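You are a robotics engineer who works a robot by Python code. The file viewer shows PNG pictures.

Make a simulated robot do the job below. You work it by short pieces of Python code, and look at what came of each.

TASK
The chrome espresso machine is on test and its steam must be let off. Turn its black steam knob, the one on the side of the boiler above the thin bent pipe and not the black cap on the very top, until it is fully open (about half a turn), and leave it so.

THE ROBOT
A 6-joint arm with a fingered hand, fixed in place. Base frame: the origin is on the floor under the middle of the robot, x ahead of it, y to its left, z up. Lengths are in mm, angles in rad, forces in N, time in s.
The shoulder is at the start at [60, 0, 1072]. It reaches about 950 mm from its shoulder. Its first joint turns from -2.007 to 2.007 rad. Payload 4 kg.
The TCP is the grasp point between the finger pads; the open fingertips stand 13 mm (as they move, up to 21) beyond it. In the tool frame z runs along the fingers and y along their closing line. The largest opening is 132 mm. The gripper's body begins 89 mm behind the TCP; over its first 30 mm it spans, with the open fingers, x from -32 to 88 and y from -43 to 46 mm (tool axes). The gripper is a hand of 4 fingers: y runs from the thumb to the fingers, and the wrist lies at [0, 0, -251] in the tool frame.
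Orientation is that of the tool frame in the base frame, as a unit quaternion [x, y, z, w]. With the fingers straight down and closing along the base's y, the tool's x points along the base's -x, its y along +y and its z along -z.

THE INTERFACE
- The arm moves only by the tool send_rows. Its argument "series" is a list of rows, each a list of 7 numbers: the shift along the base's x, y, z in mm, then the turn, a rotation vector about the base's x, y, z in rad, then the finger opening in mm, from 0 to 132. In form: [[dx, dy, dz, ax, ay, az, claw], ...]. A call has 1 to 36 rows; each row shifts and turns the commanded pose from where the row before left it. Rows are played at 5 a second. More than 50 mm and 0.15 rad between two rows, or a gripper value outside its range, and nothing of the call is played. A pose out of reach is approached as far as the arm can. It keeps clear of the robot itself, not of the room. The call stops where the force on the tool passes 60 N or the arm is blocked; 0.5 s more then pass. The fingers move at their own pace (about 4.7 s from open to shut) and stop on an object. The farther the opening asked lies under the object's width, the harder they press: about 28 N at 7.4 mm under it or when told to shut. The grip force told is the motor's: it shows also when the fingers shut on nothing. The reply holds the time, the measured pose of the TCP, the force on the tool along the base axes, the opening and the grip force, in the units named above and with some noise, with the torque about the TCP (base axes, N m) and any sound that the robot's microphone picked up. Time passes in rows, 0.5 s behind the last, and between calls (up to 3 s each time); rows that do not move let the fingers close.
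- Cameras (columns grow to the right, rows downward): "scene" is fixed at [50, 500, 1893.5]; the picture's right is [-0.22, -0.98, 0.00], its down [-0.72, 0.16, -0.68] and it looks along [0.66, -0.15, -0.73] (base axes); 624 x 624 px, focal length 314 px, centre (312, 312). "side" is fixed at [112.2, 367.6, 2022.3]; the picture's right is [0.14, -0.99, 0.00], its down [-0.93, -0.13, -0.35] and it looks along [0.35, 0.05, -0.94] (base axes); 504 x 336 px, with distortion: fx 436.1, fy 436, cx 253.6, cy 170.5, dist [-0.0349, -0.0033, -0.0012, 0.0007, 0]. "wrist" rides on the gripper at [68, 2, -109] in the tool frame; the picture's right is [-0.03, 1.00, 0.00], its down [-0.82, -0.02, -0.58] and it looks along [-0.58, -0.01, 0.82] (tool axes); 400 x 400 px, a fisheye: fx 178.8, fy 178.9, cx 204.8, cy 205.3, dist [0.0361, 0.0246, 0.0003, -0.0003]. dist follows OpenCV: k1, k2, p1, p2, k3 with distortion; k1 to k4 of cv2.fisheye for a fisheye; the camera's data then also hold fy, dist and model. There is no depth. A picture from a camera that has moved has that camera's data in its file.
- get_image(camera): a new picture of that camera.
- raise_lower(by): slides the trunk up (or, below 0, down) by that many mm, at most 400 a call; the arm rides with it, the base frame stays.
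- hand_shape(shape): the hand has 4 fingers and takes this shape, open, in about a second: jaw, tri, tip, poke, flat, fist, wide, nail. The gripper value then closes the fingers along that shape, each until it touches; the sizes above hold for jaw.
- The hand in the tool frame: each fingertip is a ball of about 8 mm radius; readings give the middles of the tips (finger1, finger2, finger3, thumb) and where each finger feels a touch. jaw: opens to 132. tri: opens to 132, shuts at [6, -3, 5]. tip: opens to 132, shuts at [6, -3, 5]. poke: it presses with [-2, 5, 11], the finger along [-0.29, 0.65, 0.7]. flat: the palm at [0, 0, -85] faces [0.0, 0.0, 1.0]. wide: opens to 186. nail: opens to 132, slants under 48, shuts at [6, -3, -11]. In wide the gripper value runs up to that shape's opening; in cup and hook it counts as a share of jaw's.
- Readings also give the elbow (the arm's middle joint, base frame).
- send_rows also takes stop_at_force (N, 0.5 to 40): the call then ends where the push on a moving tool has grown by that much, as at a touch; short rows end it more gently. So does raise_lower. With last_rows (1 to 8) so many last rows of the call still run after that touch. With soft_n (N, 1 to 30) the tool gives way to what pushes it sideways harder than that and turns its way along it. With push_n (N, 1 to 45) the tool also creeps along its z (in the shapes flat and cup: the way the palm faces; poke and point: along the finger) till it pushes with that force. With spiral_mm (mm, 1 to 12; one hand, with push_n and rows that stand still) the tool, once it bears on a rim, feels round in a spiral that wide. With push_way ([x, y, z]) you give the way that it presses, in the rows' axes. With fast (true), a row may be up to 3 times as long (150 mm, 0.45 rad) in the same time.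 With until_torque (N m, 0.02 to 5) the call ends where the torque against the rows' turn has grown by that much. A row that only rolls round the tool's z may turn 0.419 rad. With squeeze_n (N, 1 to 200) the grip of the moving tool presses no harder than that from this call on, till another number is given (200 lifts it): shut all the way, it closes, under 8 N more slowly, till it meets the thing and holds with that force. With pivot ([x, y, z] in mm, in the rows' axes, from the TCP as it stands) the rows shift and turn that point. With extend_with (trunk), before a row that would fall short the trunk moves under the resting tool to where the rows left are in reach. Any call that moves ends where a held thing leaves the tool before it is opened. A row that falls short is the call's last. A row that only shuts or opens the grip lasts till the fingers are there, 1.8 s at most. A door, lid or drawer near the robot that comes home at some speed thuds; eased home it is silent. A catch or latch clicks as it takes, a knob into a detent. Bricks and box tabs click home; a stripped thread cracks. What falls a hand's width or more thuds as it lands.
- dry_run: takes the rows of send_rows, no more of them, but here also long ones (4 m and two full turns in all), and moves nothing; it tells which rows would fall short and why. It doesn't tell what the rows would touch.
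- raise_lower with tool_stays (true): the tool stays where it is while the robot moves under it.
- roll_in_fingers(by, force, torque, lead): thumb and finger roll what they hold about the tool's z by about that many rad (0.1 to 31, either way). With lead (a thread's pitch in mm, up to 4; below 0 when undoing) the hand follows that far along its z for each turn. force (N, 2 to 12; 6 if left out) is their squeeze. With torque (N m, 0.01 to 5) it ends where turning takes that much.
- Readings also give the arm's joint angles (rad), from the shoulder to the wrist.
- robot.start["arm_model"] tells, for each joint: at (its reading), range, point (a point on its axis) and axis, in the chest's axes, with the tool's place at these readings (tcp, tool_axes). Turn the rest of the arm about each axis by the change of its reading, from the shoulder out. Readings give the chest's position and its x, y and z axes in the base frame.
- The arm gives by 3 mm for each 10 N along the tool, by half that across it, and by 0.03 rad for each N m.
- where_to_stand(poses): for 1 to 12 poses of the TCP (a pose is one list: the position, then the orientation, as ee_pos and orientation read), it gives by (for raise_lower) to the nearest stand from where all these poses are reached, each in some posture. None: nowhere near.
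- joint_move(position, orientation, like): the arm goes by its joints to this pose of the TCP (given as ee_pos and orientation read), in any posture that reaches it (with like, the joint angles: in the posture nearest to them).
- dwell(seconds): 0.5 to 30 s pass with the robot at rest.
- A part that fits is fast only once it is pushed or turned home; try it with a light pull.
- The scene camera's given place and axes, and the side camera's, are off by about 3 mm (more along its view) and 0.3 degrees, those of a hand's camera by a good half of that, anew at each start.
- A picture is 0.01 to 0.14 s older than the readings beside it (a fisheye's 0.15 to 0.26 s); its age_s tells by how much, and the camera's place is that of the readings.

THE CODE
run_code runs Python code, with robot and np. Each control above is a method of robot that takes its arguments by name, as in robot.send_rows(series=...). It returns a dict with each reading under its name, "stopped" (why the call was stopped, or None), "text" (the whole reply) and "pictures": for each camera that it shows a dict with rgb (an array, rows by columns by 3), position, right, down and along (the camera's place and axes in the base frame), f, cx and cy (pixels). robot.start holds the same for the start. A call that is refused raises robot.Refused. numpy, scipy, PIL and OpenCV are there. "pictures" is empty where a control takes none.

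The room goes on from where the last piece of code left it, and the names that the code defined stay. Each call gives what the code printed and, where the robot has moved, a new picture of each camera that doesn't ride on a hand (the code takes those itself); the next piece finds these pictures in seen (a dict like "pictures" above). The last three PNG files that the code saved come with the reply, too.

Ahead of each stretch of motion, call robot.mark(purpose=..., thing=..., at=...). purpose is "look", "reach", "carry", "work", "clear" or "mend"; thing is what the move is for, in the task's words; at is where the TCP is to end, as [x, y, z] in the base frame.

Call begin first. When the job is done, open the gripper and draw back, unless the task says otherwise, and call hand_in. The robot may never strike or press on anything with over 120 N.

Request:
begin()

```text
The code runs in /workdir/runs/start0.
time: 0.0
ee_pos: [384.8, 138.3, 1357.5]
orientation: [-0.001, 1.0, 0.0, 0.001]
contact_force: [0.9, 0.3, -0.1]
torque: [-0.01, 0.04, 0.0]
grip_width: 131.9
finger_force: 0.0
shape: jaw
fingertips: [[17.7, 74.2, 5.2], [-17.6, 74.9, 5.0], [-18.2, -74.1, 4.7], [18.0, -74.2, 5.3]]
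joint angles: [-0.403, 0.148, 0.0, 1.004, 0.0, 1.991, -1.169]
elbow: [148.1, 36.2, 1449.0]
trunk travel left (down, up): [-779.0, 211.0]
chest position: [0.1, 0.8, 1073.7]
chest axes: [[1.0, 0.0004, 0.0], [-0.0004, 1.0, 0.0], [0.0, 0.0, 1.0]]
at 0 s; pictures: scene, side
```

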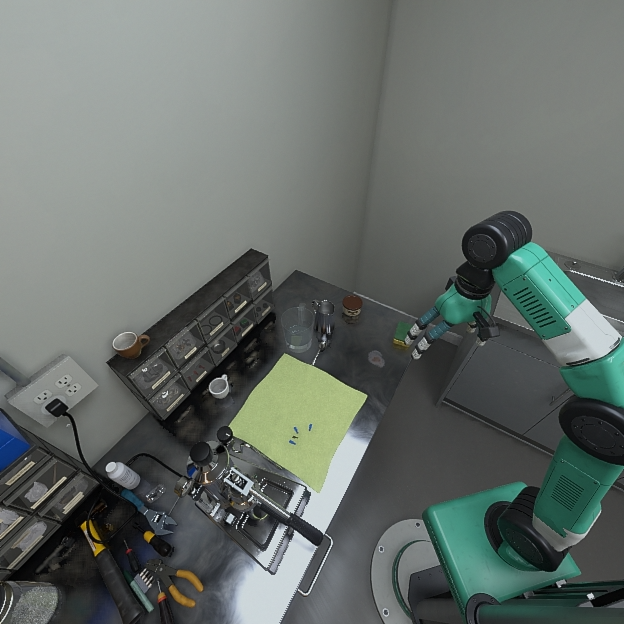

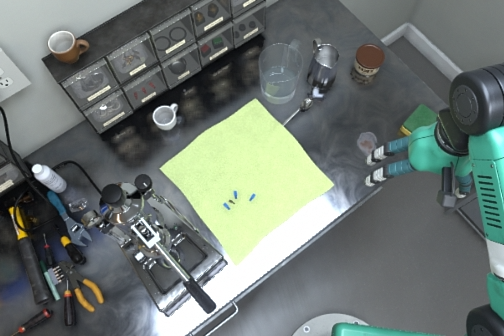

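```python
from PIL import Image
import cv2, json
st=robot.start
print(st.keys())
print(st['arm_model'])
P=st['pictures']
for k,v in P.items():
    print(k,{a:b for a,b in v.items() if a!='rgb'})
def crop(rgb,box,s,name):
    im=Image.fromarray(np.asarray(rgb).astype(np.uint8)).crop(box)
    im=im.resize((im.width*s,im.height*s),Image.LANCZOS); im.save(name)
crop(P['scene']['rgb'],(160,410,340,590),6,'a.png')
crop(P['side']['rgb'],(70,160,240,330),6,'b.png')
w=robot.get_image(camera='wrist')
print(w.keys())
wp=w['pictures']['wrist']
crop(wp['rgb'],(0,0,400,400),2,'c.png')
print({a:b for a,b in wp.items() if a!='rgb'})
```

```text
dict_keys(['stopped', 'text', 'time', 'ee_pos', 'orientation', 'contact_force', 'torque', 'grip_width', 'finger_force', 'shape', 'fingertips', 'joint angles', 'elbow', 'trunk travel left (down, up)', 'chest position', 'chest axes', 'pictures', 'arm_model'])
{'at': [-0.40265, 0.14765, 0.0, 1.00304, 0.0, 1.9909, -1.16902], 'range': [[-1.95477, 1.95477], [-0.31416, 2.70526], [0.0, 0.0], [0.03491, 2.56563], [-2.86234, 2.86234], [-2.00713, 2.00713], [-3.00197, 3.00197]], 'point': [[60.0, 0.0, -100.0], [60.0, 0.0, 0.0], [75.8, 6.7, 115.7], [146.7, 36.9, 380.1], [213.4, 65.3, 453.3], [384.8, 138.4, 536.5], [384.8, 138.4, 466.5]], 'axis': [[0.0, 0.0, -1.0], [-0.3919, 0.92, 0.0], [0.0, 0.0, 0.0], [-0.3919, 0.92, 0.0], [0.84, 0.3579, 0.4078], [-0.3919, 0.92, 0.0], [0.0, 0.0, -1.0]], 'slides': [False, False, False, False, False, False, False], 'tcp': [384.8, 138.4, 285.2], 'tool_axes': [[-1.0, -0.0009, 0.0], [-0.0009, 1.0, 0.0], [0.0, 0.0, -1.0]]}
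scene {'position': array([  50. ,  500. , 1893.5]), 'right': array([-0.2208, -0.9753,  0.    ]), 'down': array([-0.7154,  0.162 , -0.6797]), 'along': array([ 0.6629, -0.1501, -0.7335]), 'f': 313.8, 'cx': 312.0, 'cy': 312.0, 'age_s': 0.044}
wrist {'position': array([ 316.9,  140.7, 1467.2]), 'right': array([0.0246, 0.9997, 0.    ]), 'down': array([ 0.8156, -0.02  ,  0.5783]), 'along': array([ 0.5781, -0.0142, -0.8158]), 'f': 178.8, 'cx': 204.8, 'cy': 205.3, 'fy': 178.9, 'dist': array([ 0.0361,  0.0246,  0.0003, -0.0003]), 'model': 'fisheye', 'age_s': 0.222}
side {'position': array([ 112.2,  367.6, 2022.3]), 'right': array([ 0.1365, -0.9906,  0.    ]), 'down': array([-0.9276, -0.1278, -0.3511]), 'along': array([ 0.3478,  0.0479, -0.9363]), 'f': 436.1, 'cx': 253.6, 'cy': 170.5, 'fy': 436.0, 'dist': array([-0.0349, -0.0033, -0.0012,  0.0007,  0.    ]), 'model': 'radial', 'age_s': 0.046}
dict_keys(['stopped', 'text', 'taken', 'pictures'])
{'position': array([ 316.9,  140.7, 1467.2]), 'right': array([0.0246, 0.9997, 0.    ]), 'down': array([ 0.8156, -0.02  ,  0.5783]), 'along': array([ 0.5781, -0.0142, -0.8158]), 'f': 178.8, 'cx': 204.8, 'cy': 205.3, 'fy': 178.9, 'dist': array([ 0.0361,  0.0246,  0.0003, -0.0003]), 'model': 'fisheye', 'age_s': 0.222}
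at 0 s; pictures: a.png, b.png, c.png
```

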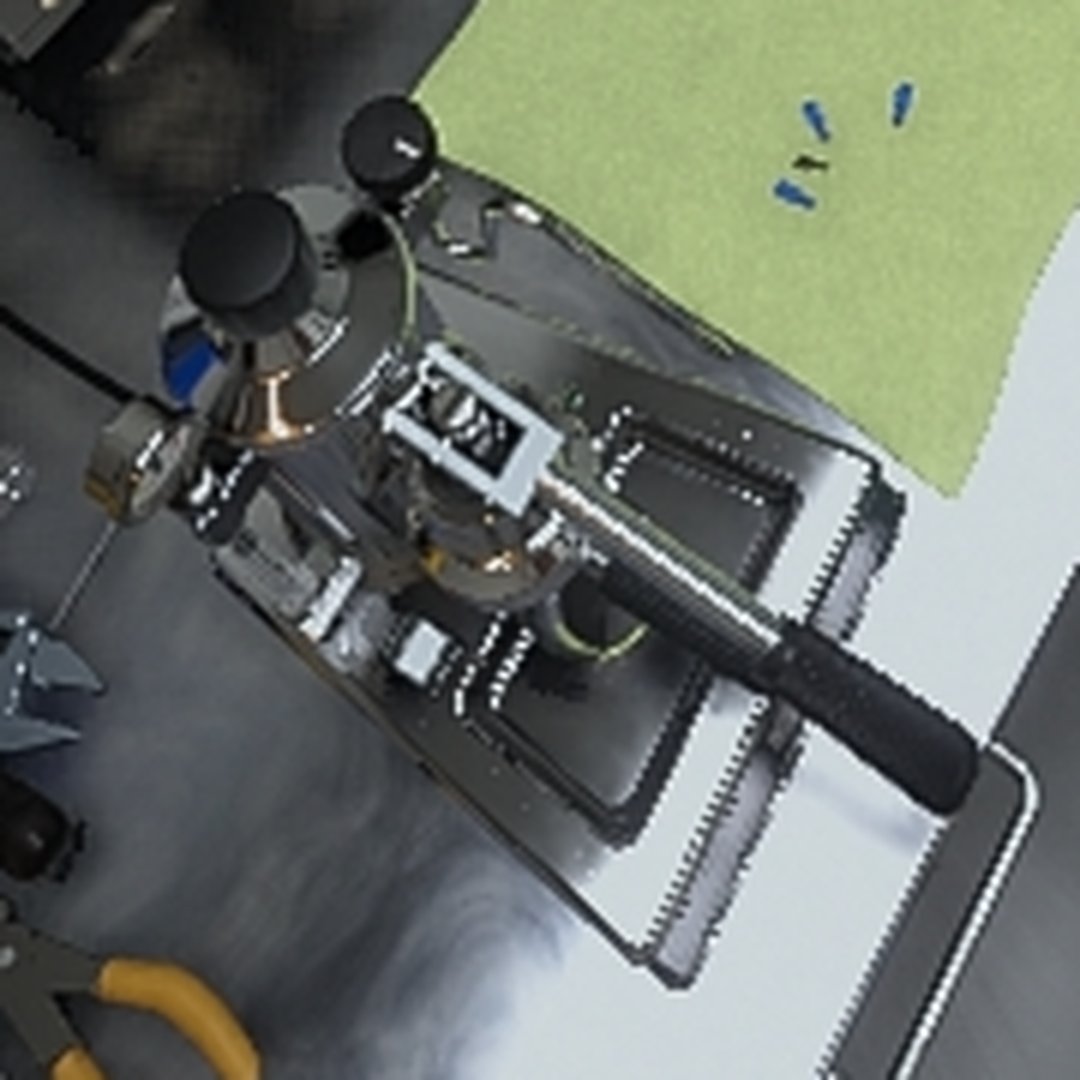

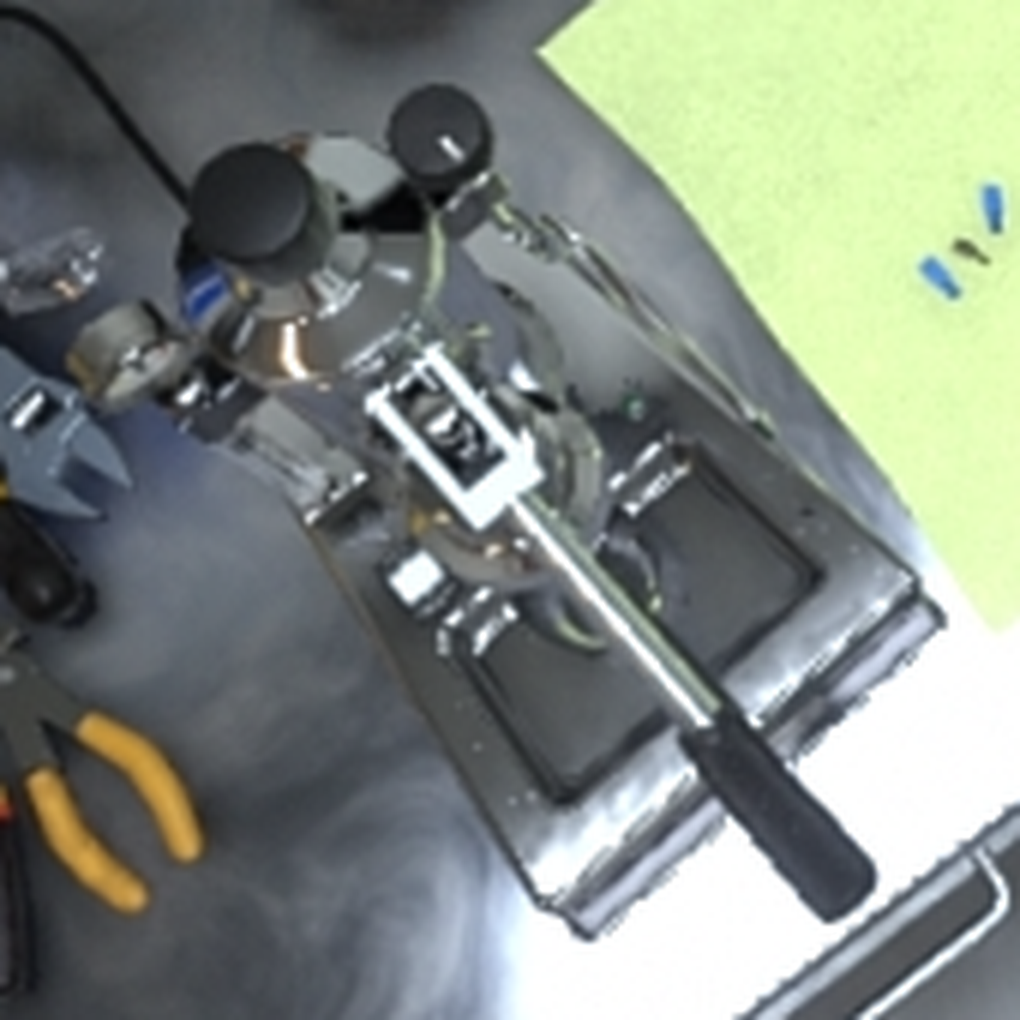

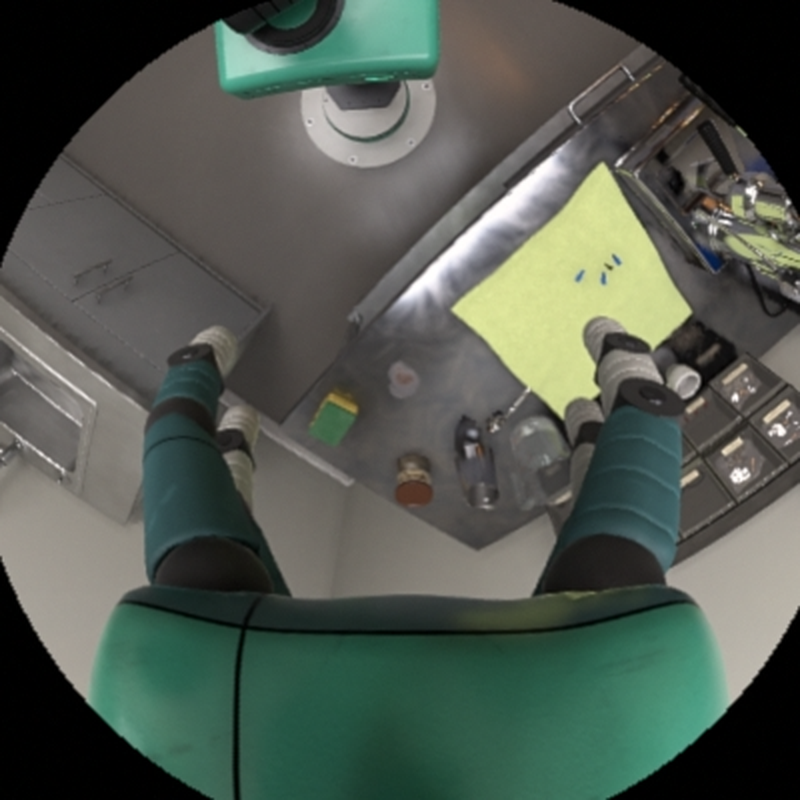

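```python
def ray(c,u,v):
    fx=c['f'];fy=c.get('fy',fx)
    K=np.array([[fx,0,c['cx']],[0,fy,c['cy']],[0,0,1.]])
    p=np.array([[[u,v]]],float)
    if c.get('model')=='fisheye':
        x,y=cv2.fisheye.undistortPoints(p,K,np.array(c['dist'],float))[0,0]
    elif 'dist' in c:
        x,y=cv2.undistortPoints(p,K,np.array(c['dist'],float))[0,0]
    else:
        x,y=(u-c['cx'])/fx,(v-c['cy'])/fy
    d=x*np.array(c['right'])+y*np.array(c['down'])+np.array(c['along'])
    return np.array(c['position'],float),d/np.linalg.norm(d)
def proj(c,X):
    X=np.atleast_2d(np.array(X,float))-np.array(c['position'])
    Q=np.stack([X@c['right'],X@c['down'],X@c['along']],1)
    fx=c['f'];fy=c.get('fy',fx)
    K=np.array([[fx,0,c['cx']],[0,fy,c['cy']],[0,0,1.]])
    if c.get('model')=='fisheye':
        return cv2.fisheye.projectPoints(Q[None],np.zeros(3),np.zeros(3),K,np.array(c['dist'],float))[0][0]
    return cv2.projectPoints(Q,np.zeros(3),np.zeros(3),K,np.array(c.get('dist',np.zeros(5)),float))[0][:,0]
def tri(rs):
    A=np.zeros((3,3));b=np.zeros(3)
    for o,d in rs:
        M=np.eye(3)-np.outer(d,d);A+=M;b+=M@o
    X=np.linalg.solve(A,b)
    return X,[round(float(np.linalg.norm(np.cross(X-o,d))),1) for o,d in rs]
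def atz(c,u,v,z):
    o,d=ray(c,u,v);return o+d*(z-o[2])/d[2]
sc,sd=P['scene'],P['side']
A=lambda x,y:ray(sc,160+x/6-.5,410+y/6-.5)
B=lambda x,y:ray(sd,70+x/6-.5,160+y/6-.5)
W=lambda x,y:ray(wp,x/2-.5,y/2-.5)
np.set_printoptions(precision=3,suppress=True)
for n,a,b in [('mark',(406,148),(450,149)),('knob',(386,139),(438,130)),('cap',(240,248),(250,200)),('lever end',(965,785),(850,905)),('fork',(520,512),(483,527)),('gauge',(140,460),(130,355)),('cloth',(412,95),(537,50)),('blue',(903,103),(993,207)),('blue2',(795,195),(938,277)),('wandtip',(730,350),(770,430))]:
    print(n,tri([A(*a),B(*b)]))
print(tri([A(412,95),B(537,50),W(692,312)]))
print(tri([A(955,497),B(1000,632),W(605,162)]))
crop(sc['rgb'],(180,415,250,485),14,'a.png')
crop(sd['rgb'],(95,165,175,245),12,'b.png')
crop(wp['rgb'],(300,30,400,180),7,'c.png')
```

```text
mark (array([ 360.595,  623.347, 1194.604]), [0.4, 0.4])
knob (array([ 369.702,  632.036, 1185.212]), [0.7, 0.7])
cap (array([ 327.544,  676.739, 1218.077]), [0.5, 0.5])
lever end (array([ 143.228,  461.439, 1065.477]), [1.4, 1.4])
fork (array([ 246.384,  600.017, 1135.035]), [0.0, 0.0])
gauge (array([ 281.042,  720.964, 1172.655]), [0.6, 0.6])
cloth (array([ 454.365,  646.855, 1037.502]), [1.2, 1.2])
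blue (array([ 374.806,  439.474, 1128.536]), [11.6, 11.6])
blue2 (array([409.214, 480.65 , 936.524]), [0.5, 0.5])
wandtip (array([ 308.672,  521.099, 1055.033]), [1.0, 1.0])
(array([495.906, 670.583, 924.174]), [12.5, 7.9, 9.7])
(array([263.355, 431.891, 918.971]), [1.1, 2.8, 3.8])
at 0 s; pictures: a.png, b.png, c.png
```

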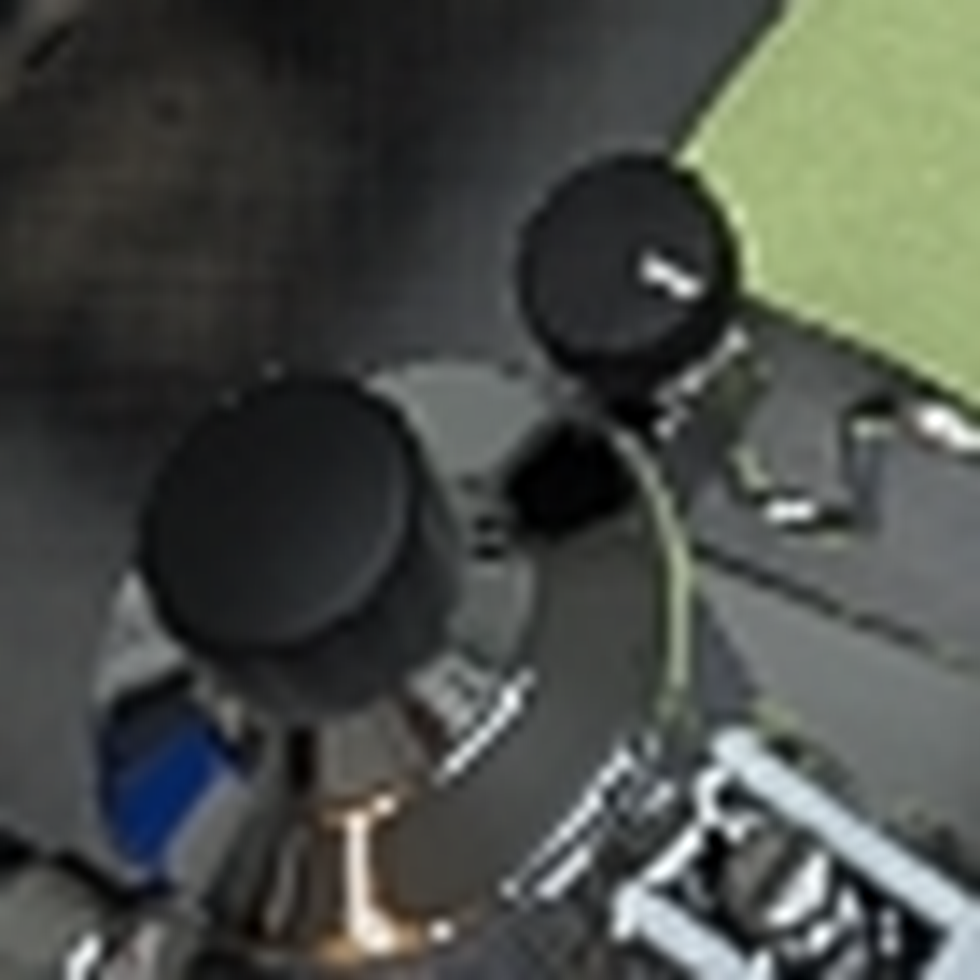

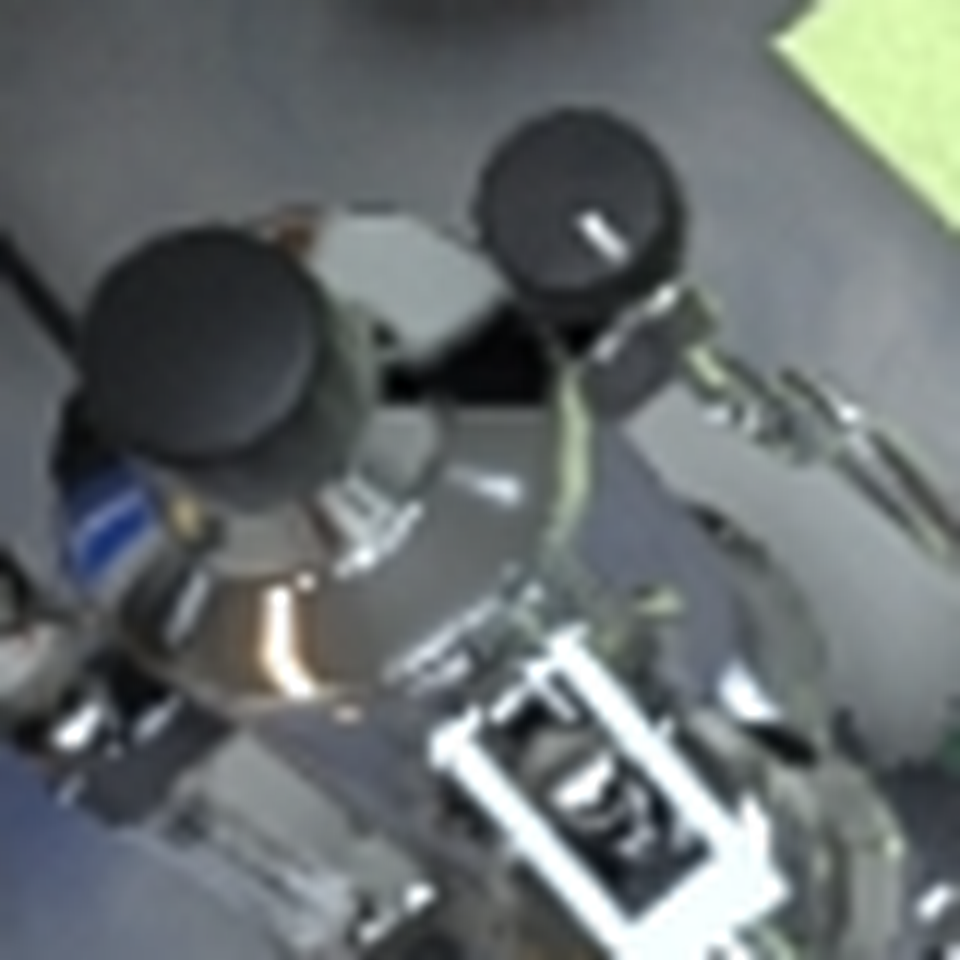

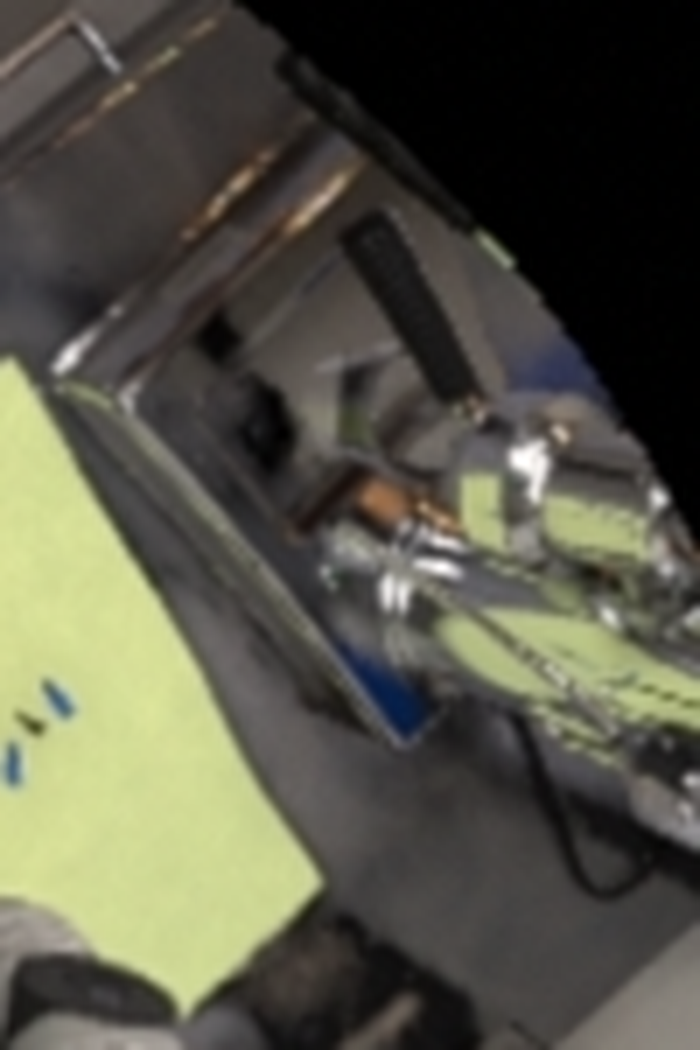

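```python
from scipy.spatial.transform import Rotation as Rot
R0=Rot.from_quat([0,1,0,0])
def ori(yaw,lean,az=64):
    # lean: fingers point outward along azimuth az
    a=np.radians(az); ax=np.array([np.sin(a),-np.cos(a),0])
    return Rot.from_rotvec(ax*np.radians(lean))*Rot.from_euler('z',yaw,degrees=True)*R0
print(ori(-40,10).as_matrix())
for lean in [0,3,5,7,9,12,15,20]:
    q=ori(-40,lean).as_quat()
    r=robot.where_to_stand(poses=[[367,629,1185]+list(q)])
    print(lean,r['text'])
r=robot.dry_run(series=[[367-384.8,629-138.3,1185-1357.5,0,0,-0.7,60]]);print(r['text'])
# average several pictures to reduce the grain
def avg(cam,n=8):
    ims=[robot.get_image(camera=cam)['pictures'][cam] for _ in range(n)]
    c=dict(ims[-1]);c['rgb']=np.mean([i['rgb'] for i in ims],0);return c
sc=avg('scene');sd=avg('side')
g=lambda im:(np.clip(im/255,0,1)**0.55*255)
crop(g(sc['rgb']),(180,415,250,485),14,'a.png')
crop(g(sd['rgb']),(95,165,175,245),12,'b.png')
```

```text
[[-0.768  0.636  0.076]
 [ 0.639  0.753  0.156]
 [ 0.042  0.168 -0.985]]
0 by: None
3 by: None
5 by: None
7 by: None
9 by: None
12 by: None
15 by: 200.0
20 by: 200.0
would fall short: row 1 (row 1: joint 5 at its end (1 is at the shoulder); short by 188.0 mm and 0.262 rad; no clear posture reaches the last pose from here; with extend_with the robot looks for a place from which the rows are in reach)
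fingertips at the last pose, as now bent (base frame): [[401.0, 697.0, 1180.0], [428.0, 674.0, 1180.0], [333.0, 561.0, 1180.0], [306.0, 584.0, 1180.0]]
at 0 s; pictures: scene, side, a.png, b.png
```

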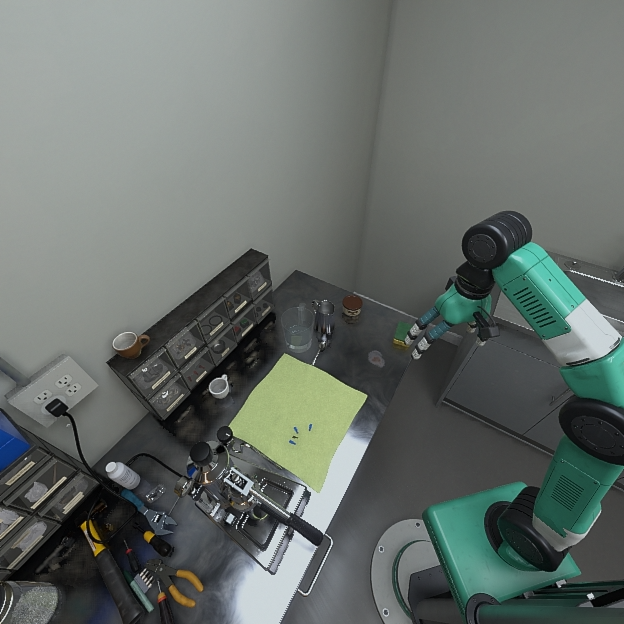

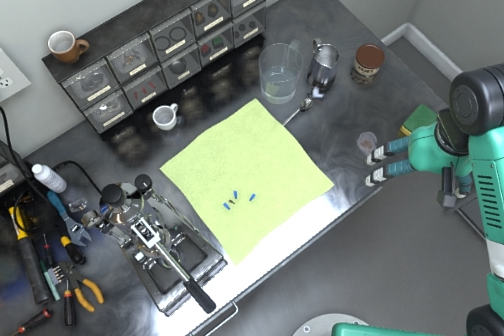

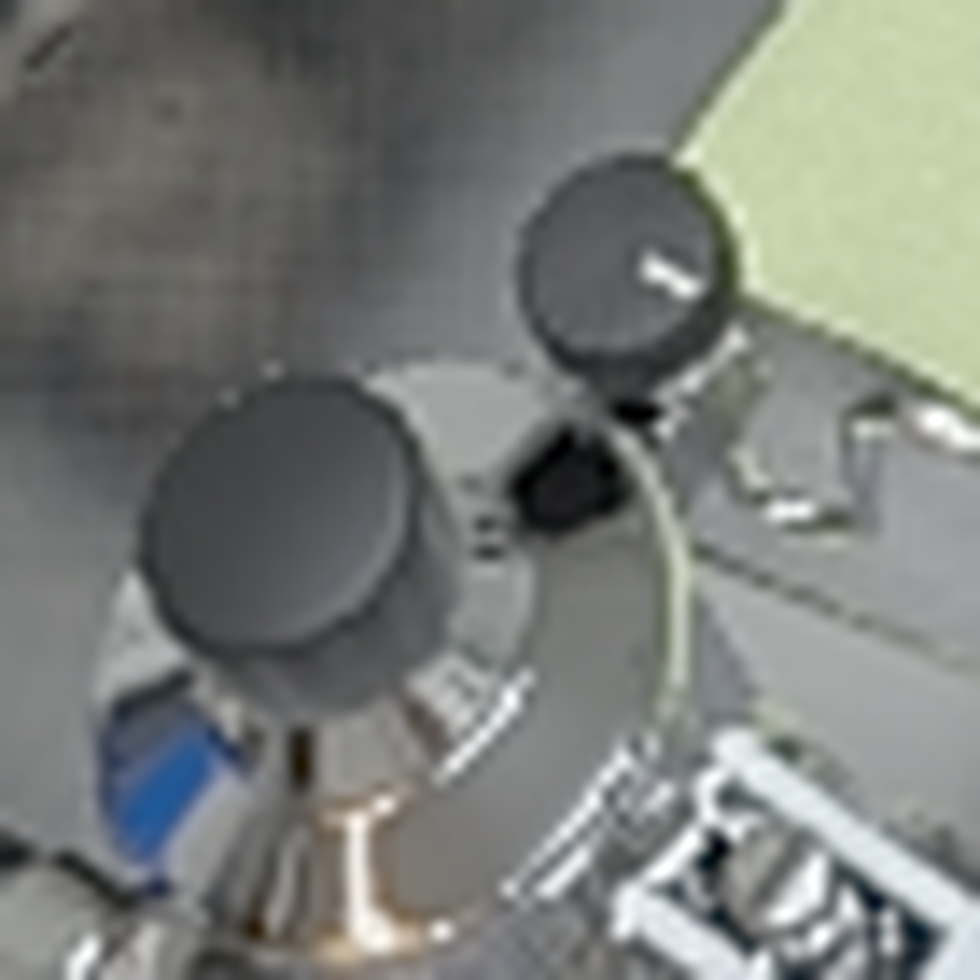

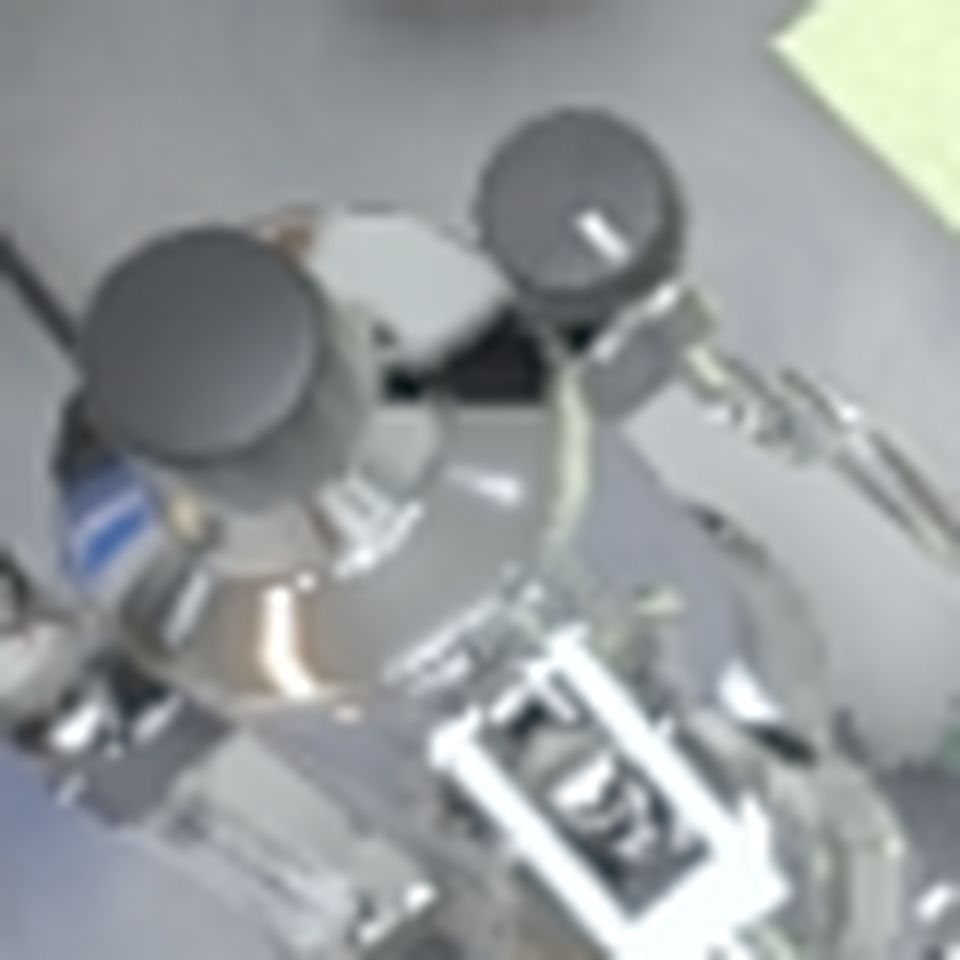

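```python
robot.mark(purpose='reach',thing='black steam knob',at=[367,629,1182])
r=robot.raise_lower(by=208,tool_stays=True);print(r['text'])
r=robot.hand_shape(shape='tip');print(r['text'])
w1=robot.get_image(camera='wrist')['pictures']['wrist']
crop(w1['rgb'],(0,0,400,400),2,'c.png')
```

```text
time: 3.6
ee_pos: [385.4, 137.9, 1356.9]
orientation: [-0.001, 1.0, 0.0, 0.001]
contact_force: [0.6, -0.1, 0.1]
torque: [-0.06, 0.01, 0.01]
grip_width: 131.9
finger_force: 0.0
shape: jaw
fingertips: [[17.7, 74.2, 5.2], [-17.6, 74.9, 5.0], [-18.2, -74.1, 4.7], [18.0, -74.2, 5.3]]
joint angles: [-0.401, 0.049, 0.0, 1.84, 0.0, 1.253, -1.169]
elbow: [110.2, 24.4, 1668.7]
trunk travel left (down, up): [-987.0, 3.0]
chest position: [0.1, -1.6, 1279.0]
chest axes: [[1.0, 0.0, 0.0], [0.0, 1.0, 0.0], [0.0, 0.0, 1.0]]
time: 4.5
ee_pos: [384.5, 138.1, 1357.3]
orientation: [-0.001, 1.0, 0.0, 0.001]
contact_force: [-0.1, -0.4, -0.7]
torque: [-0.03, 0.04, 0.01]
grip_width: 131.9
finger_force: 0.1
shape: tip
fingertips: [[17.7, 74.2, 5.2], [-17.6, 74.9, 5.0], [-18.2, -74.1, 4.7], [18.0, -74.2, 5.3]]
joint angles: [-0.401, 0.049, 0.0, 1.838, 0.0, 1.255, -1.169]
elbow: [110.2, 24.4, 1668.7]
trunk travel left (down, up): [-987.0, 3.0]
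chest position: [0.1, -1.6, 1279.0]
chest axes: [[1.0, 0.0, 0.0], [0.0, 1.0, 0.0], [0.0, 0.0, 1.0]]
at 4 s; pictures: scene, side, c.png
```

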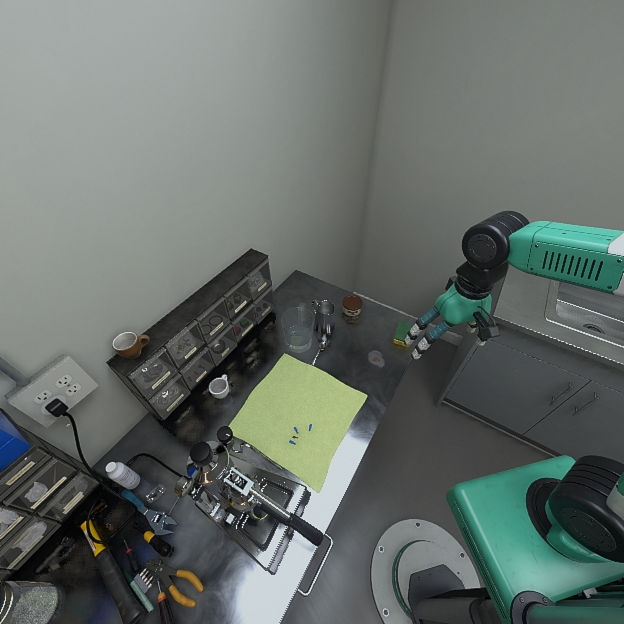

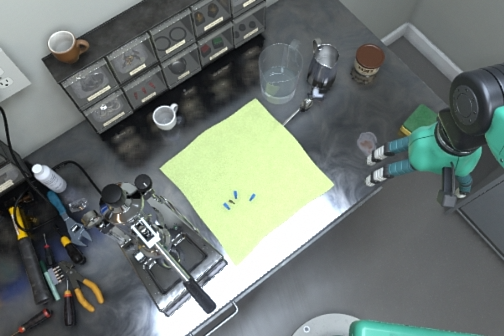

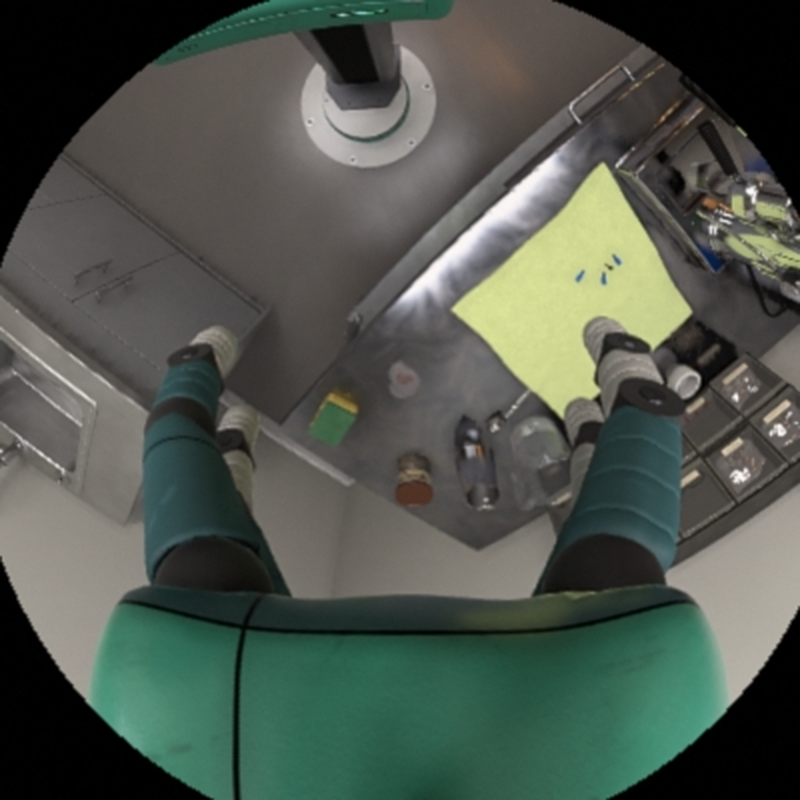

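```python
cur=r
def pose(r): return np.array(r['ee_pos'],float),Rot.from_quat(r['orientation'])
def G(az,lean):  # tool x toward azimuth az, closing line level
    return ori(az-180,lean,az)
def rows_to(p0,Ra,p1,Rb,g0,g1,n=None,step=35,astep=0.12,ease=True):
    d=np.array(p1,float)-p0; rv=(Rb*Ra.inv()).as_rotvec()
    if n is None: n=int(max(2,np.ceil(max(np.linalg.norm(d)/step,np.linalg.norm(rv)/astep))))+(2 if ease else 0)
    w=np.ones(n)
    if ease and n>=5: w[0]=w[-1]=.35;w[1]=w[-2]=.75
    w/=w.sum();s=np.cumsum(w)
    return [list(map(float,list(d*k)+list(rv*k)+[g0+(g1-g0)*t])) for k,t in zip(w,s)]
p0,Ra=pose(cur)
for az in [64,80,95,110]:
  for lean in [8,10,12,14,16,18,20,22,25]:
    rows=rows_to(p0,Ra,[367,625,1178],G(az,lean),132,60,n=8,ease=False)
    t=robot.dry_run(series=rows)['text']
    if 'fall short' not in t.split('\n')[0] or 'none' in t.split('\n')[0].lower():
        print(az,lean,t);break
  else: print(az,t)
```

```text
64 8 every row is in reach
fingertips at the last pose, as now bent (base frame): [[442.0, 610.0, 1176.0], [426.0, 578.0, 1171.0], [293.0, 643.0, 1171.0], [309.0, 675.0, 1176.0]]
80 8 every row is in reach
fingertips at the last pose, as now bent (base frame): [[443.0, 631.0, 1176.0], [437.0, 596.0, 1171.0], [291.0, 622.0, 1171.0], [298.0, 657.0, 1176.0]]
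95 8 every row is in reach
fingertips at the last pose, as now bent (base frame): [[439.0, 650.0, 1176.0], [442.0, 615.0, 1171.0], [295.0, 602.0, 1171.0], [292.0, 638.0, 1176.0]]
110 8 every row is in reach
fingertips at the last pose, as now bent (base frame): [[430.0, 668.0, 1176.0], [443.0, 635.0, 1171.0], [303.0, 584.0, 1171.0], [291.0, 618.0, 1176.0]]
at 4 s; pictures: scene, side
```

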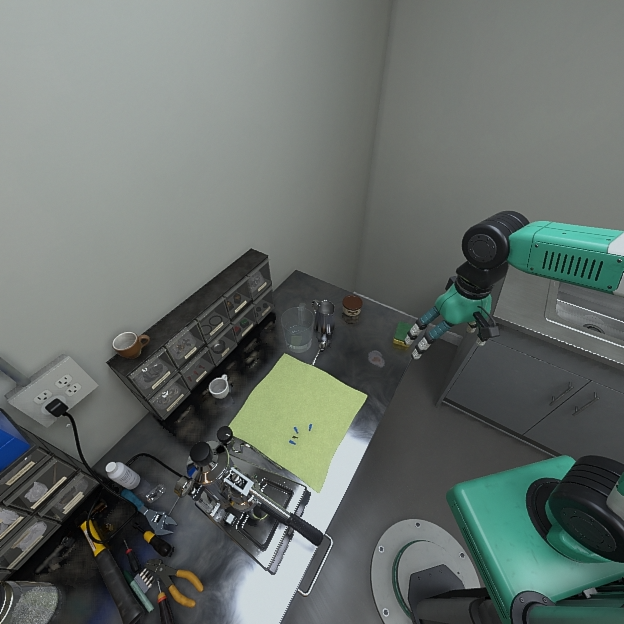

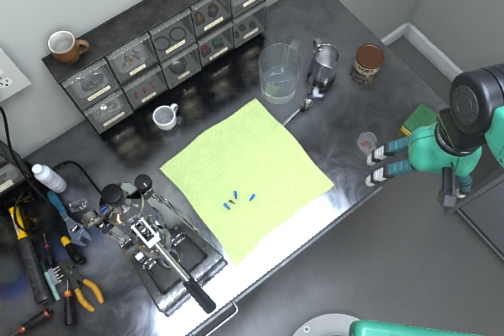

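```python
SH=np.array([60,0,1280.])
def wd(p,R): return np.linalg.norm(np.array(p)+R.apply([0,0,-251])-SH)
for az in [64,100,120,135]:
  for lean in [0,2,4,6,8,10,12,15]:
    R=G(az,lean)
    rows=rows_to(p0,Ra,[367,625,1178],R,132,60,n=8,ease=False)
    t=robot.dry_run(series=rows)['text']
    print(az,lean,round(wd([367,625,1178],R),1),t.split('\n')[0][:230])
```

```text
64 0 712.1 would fall short: row 8 (row 8: the arm is stretched; short by 23.0 mm and 0.087 rad; no clear posture reaches the last pose from here; it does with the tool turned by [0.489, 0.175, 0.0] rad about the base axes; with extend_with 
64 2 703.5 would fall short: row 8 (row 8: the arm is stretched; short by 12.0 mm and 0.035 rad; no clear posture reaches the last pose from here; it does with the tool turned by [0.227, -0.122, 0.0] rad about the base axes; with extend_with
64 4 694.8 every row is in reach
64 6 686.2 every row is in reach
64 8 677.4 every row is in reach
64 10 668.7 every row is in reach
64 12 659.9 every row is in reach
64 15 646.8 every row is in reach
100 0 712.1 would fall short: row 8 (row 8: the arm is stretched; short by 24.0 mm and 0.07 rad; no clear posture reaches the last pose from here; it does with the tool turned by [0.524, 0.087, 0.0] rad about the base axes; with extend_with t
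100 2 705.2 would fall short: row 8 (row 8: the arm is stretched; short by 14.0 mm and 0.035 rad; no clear posture reaches the last pose from here; it does with the tool turned by [0.209, -0.157, 0.0] rad about the base axes; with extend_with
100 4 698.2 would fall short: row 8 (row 8: the arm is stretched; short by 5.0 mm and 0.017 rad; no clear posture reaches the last pose from here; it does with the tool turned by [0.209, -0.157, -0.017] rad about the base axes; with extend_wi
100 6 691.3 every row is in reach
100 8 684.3 every row is in reach
100 10 677.4 every row is in reach
100 12 670.5 every row is in reach
100 15 660.1 every row is in reach
120 0 712.1 would fall short: row 8 (row 8: the arm is stretched; short by 23.0 mm and 0.052 rad; no clear posture reaches the last pose from here; it does with the tool turned by [0.454, 0.262, 0.0] rad about the base axes; with extend_with 
120 2 707.3 would fall short: row 8 (row 8: the arm is stretched; short by 18.0 mm and 0.035 rad; no clear posture reaches the last pose from here; it does with the tool turned by [0.244, -0.07, 0.0] rad about the base axes; with extend_with 
120 4 702.6 would fall short: row 8 (row 8: the arm is stretched; short by 11.0 mm and 0.017 rad; no clear posture reaches the last pose from here; it does with the tool turned by [0.244, -0.07, -0.017] rad about the base axes; with extend_wi
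120 6 697.9 would fall short: row 8 (row 8: the arm is stretched; short by 5.0 mm and 0.0 rad; no clear posture reaches the last pose from here; it does with the tool turned by [0.244, -0.07, -0.017] rad about the base axes; with extend_with 
120 8 693.2 every row is in reach
120 10 688.5 every row is in reach
120 12 683.9 every row is in reach
120 15 677.1 every row is in reach
135 0 712.1 would fall short: row 8 (row 8: the arm is stretched; short by 24.0 mm and 0.035 rad; no clear posture reaches the last pose from here; it does with the tool turned by [0.524, 0.0, 0.0] rad about the base axes; with extend_with th
135 2 709.3 would fall short: row 8 (row 8: the arm is stretched; short by 21.0 mm and 0.035 rad; no clear posture reaches the last pose from here; it does with the tool turned by [0.524, 0.0, -0.017] rad about the base axes; with extend_with
135 4 706.6 would fall short: row 8 (row 8: the arm is stretched; short by 18.0 mm and 0.035 rad; no clear posture reaches the last pose from here; it does with the tool turned by [0.192, -0.192, -0.017] rad about the base axes; with extend_w
135 6 704.0 would fall short: row 8 (row 8: the arm is stretched; short by 14.0 mm and 0.017 rad; no clear posture reaches the last pose from here; it does with the tool turned by [0.192, -0.192, -0.035] rad about the base axes; with extend_w
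135 8 701.3 would fall short: row 8 (row 8: the arm is stretched; short by 10.0 mm and 0.017 rad; no clear posture reaches the last pose from here; it does with the tool turned by [0.262, 0.0, -0.017] rad about the base axes; with extend_with
135 10 698.7 would fall short: row 8 (row 8: the arm is stretched; short by 6.0 mm and 0.0 rad; no clear posture reaches the last pose from here; it does with the tool turned by [0.262, 0.0, -0.035] rad about the base axes; with extend_with th
135 12 696.2 every row is in reach
135 15 692.5 every row is in reach
at 4 s; pictures: scene, side
```

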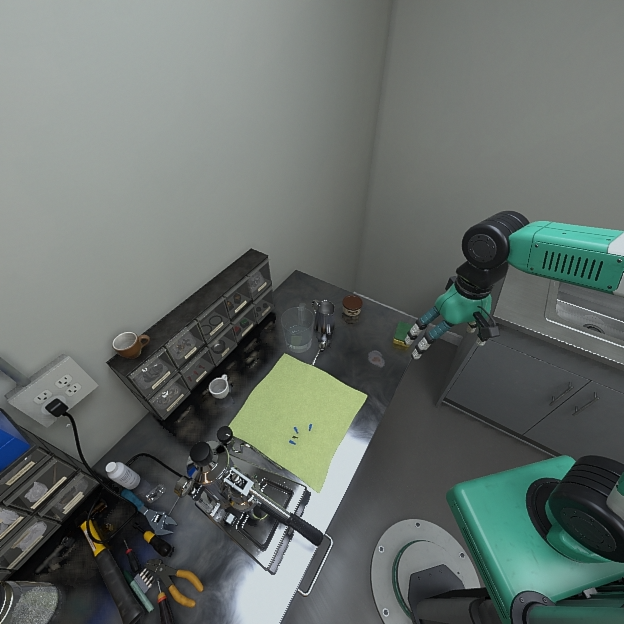

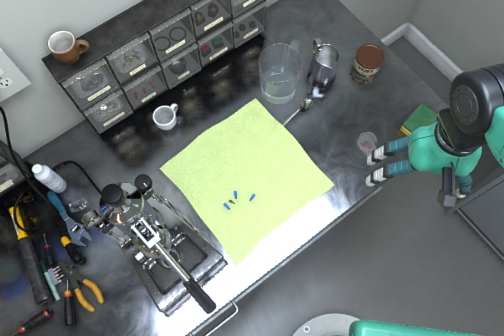

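```python
Rg=G(105,10)
rows=rows_to(p0,Ra,[378,500,1275],Rg,132,56)
print(len(rows),robot.dry_run(series=rows)['text'])
robot.mark(purpose='reach',thing='black steam knob',at=[367,625,1178])
cur=robot.send_rows(series=rows);print(cur['text'])
w2=avg('wrist',4)
crop(g(w2['rgb']),(0,0,400,400),3,'c.png')
print(proj(w2,[[367,629,1192],[327.5,677,1218]])*3)
```

```text
14 every row is in reach
fingertips at the last pose, as now bent (base frame): [[445.0, 538.0, 1274.0], [454.0, 503.0, 1267.0], [311.0, 465.0, 1268.0], [302.0, 499.0, 1274.0]]
time: 7.7
ee_pos: [377.4, 501.0, 1274.7]
orientation: [0.606, 0.791, 0.053, -0.069]
contact_force: [-1.1, 0.2, -0.1]
torque: [0.03, 0.0, 0.0]
grip_width: 48.6
finger_force: 0.0
shape: tip
fingertips: [[17.8, 31.3, 4.5], [-18.4, 30.7, 4.3], [-18.6, -31.0, 5.8], [18.2, -33.2, 5.3]]
joint angles: [-0.948, 0.649, 0.0, 1.189, 0.147, 1.197, 0.637]
elbow: [210.9, 215.2, 1569.0]
joints allow a turn about the tool's z of: [2.269, -3.665]
trunk travel left (down, up): [-987.0, 3.0]
chest position: [-0.2, -1.8, 1279.0]
chest axes: [[1.0, 0.0, 0.0002], [0.0, 1.0, 0.0002], [-0.0002, -0.0002, 1.0]]
[[666.599 167.784]
 [586.893 -12.197]]
at 8 s; pictures: scene, side, c.png
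```

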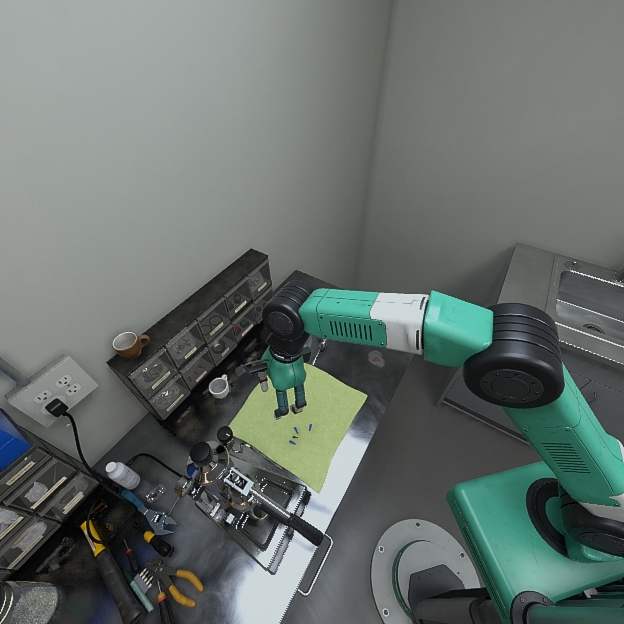

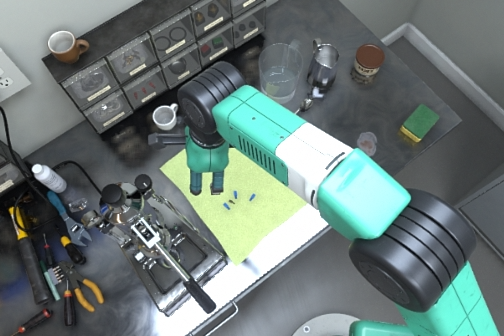

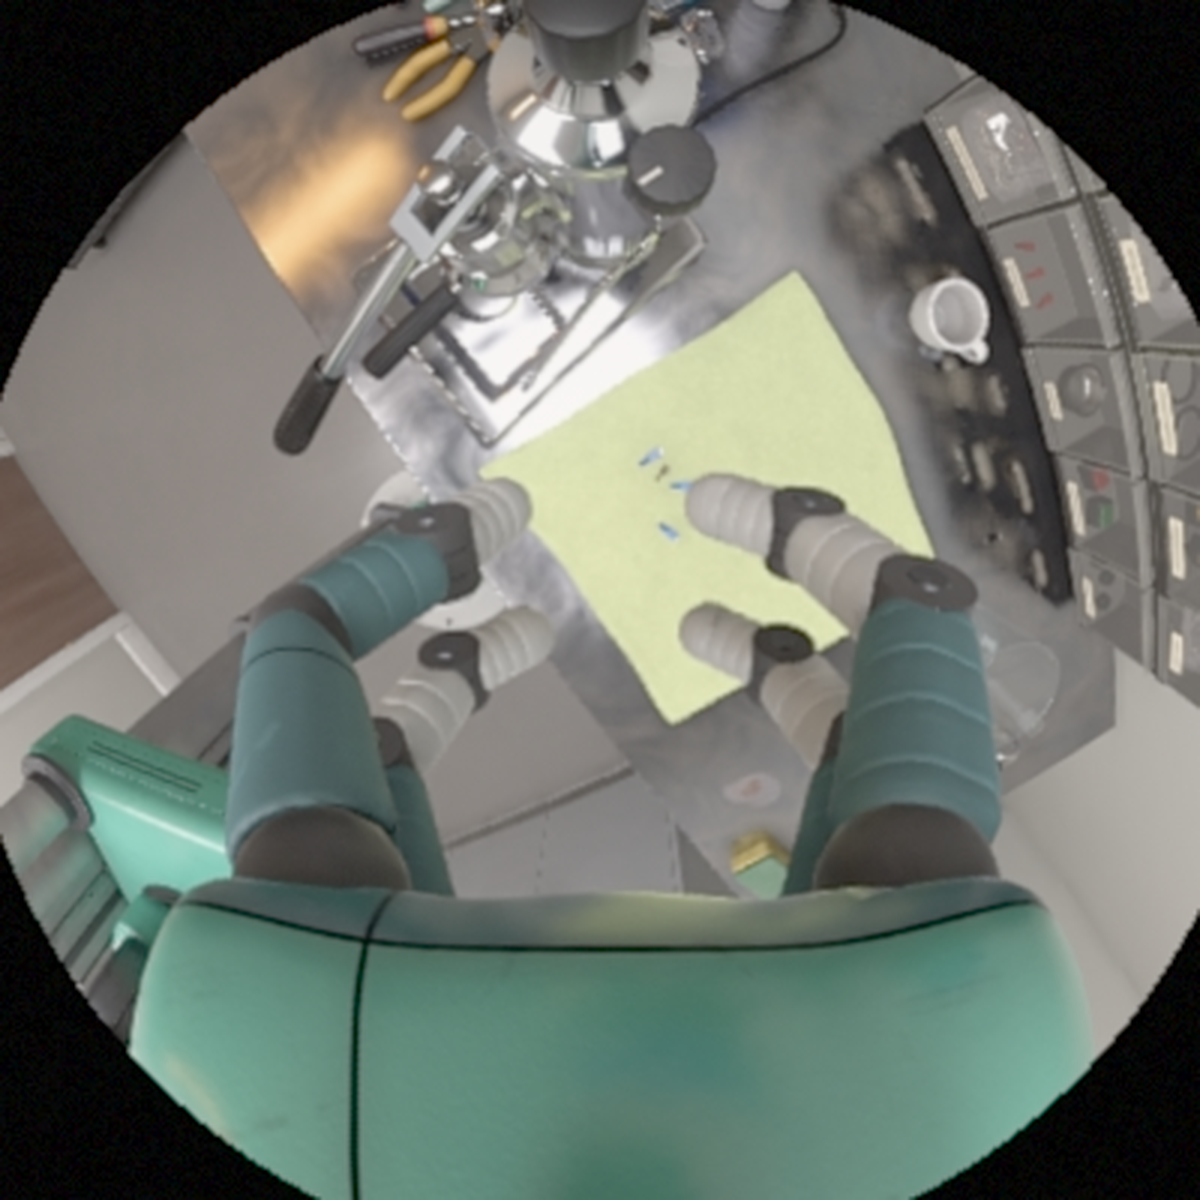

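```python
print({a:b for a,b in w2.items() if a!='rgb'})
crop(g(w2['rgb']),(140,0,260,110),9,'a.png')
p1,R1=pose(cur)
def intool(c,u,v,x,p,R):
    o,d=ray(c,u,v);o=R.inv().apply(o-p);d=R.inv().apply(d);return o+d*(x-o[0])/d[0]
for n,u,v,x in [('f1 tip',718,505,18),('f1 dip',808,500,27),('f1 pip',928,578,28),('f2 tip',706,630,-18),('f2 dip',783,642,-9),('th tip',500,508,18),('th dip',425,522,27),('th pip',285,625,25),('f3 tip',530,630,-18),('f3 dip',445,653,-9),('f3 pip',385,745,-10)]:
    print(n,intool(w2,u/3-.5,v/3-.5,x,p1,R1))
crop(g(seen['scene']['rgb']),(230,320,330,430),9,'b.png')
crop(g(seen['side']['rgb']),(140,100,250,210),9,'c.png')
```

```text
{'position': array([ 368.5,  548.2, 1396.9]), 'right': array([ 0.972,  0.235, -0.005]), 'down': array([ 0.215, -0.878,  0.427]), 'along': array([ 0.097, -0.416, -0.904]), 'f': 178.8, 'cx': 204.8, 'cy': 205.3, 'fy': 178.9, 'dist': array([ 0.036,  0.025,  0.   , -0.   ]), 'model': 'fisheye', 'age_s': 0.217}
f1 tip [18.    26.489  4.206]
f1 dip [ 27.     41.799 -13.57 ]
f1 pip [ 28.     52.161 -45.981]
f2 tip [-18.     25.789   3.291]
f2 dip [ -9.     41.465 -14.244]
th tip [ 18.    -25.516   5.726]
th dip [ 27.    -34.562 -20.071]
th pip [ 25.    -50.035 -50.918]
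f3 tip [-18.    -22.097   4.957]
f3 dip [ -9.    -39.069 -15.858]
f3 pip [-10.    -45.262 -44.398]
at 8 s; pictures: a.png, b.png, c.png
```

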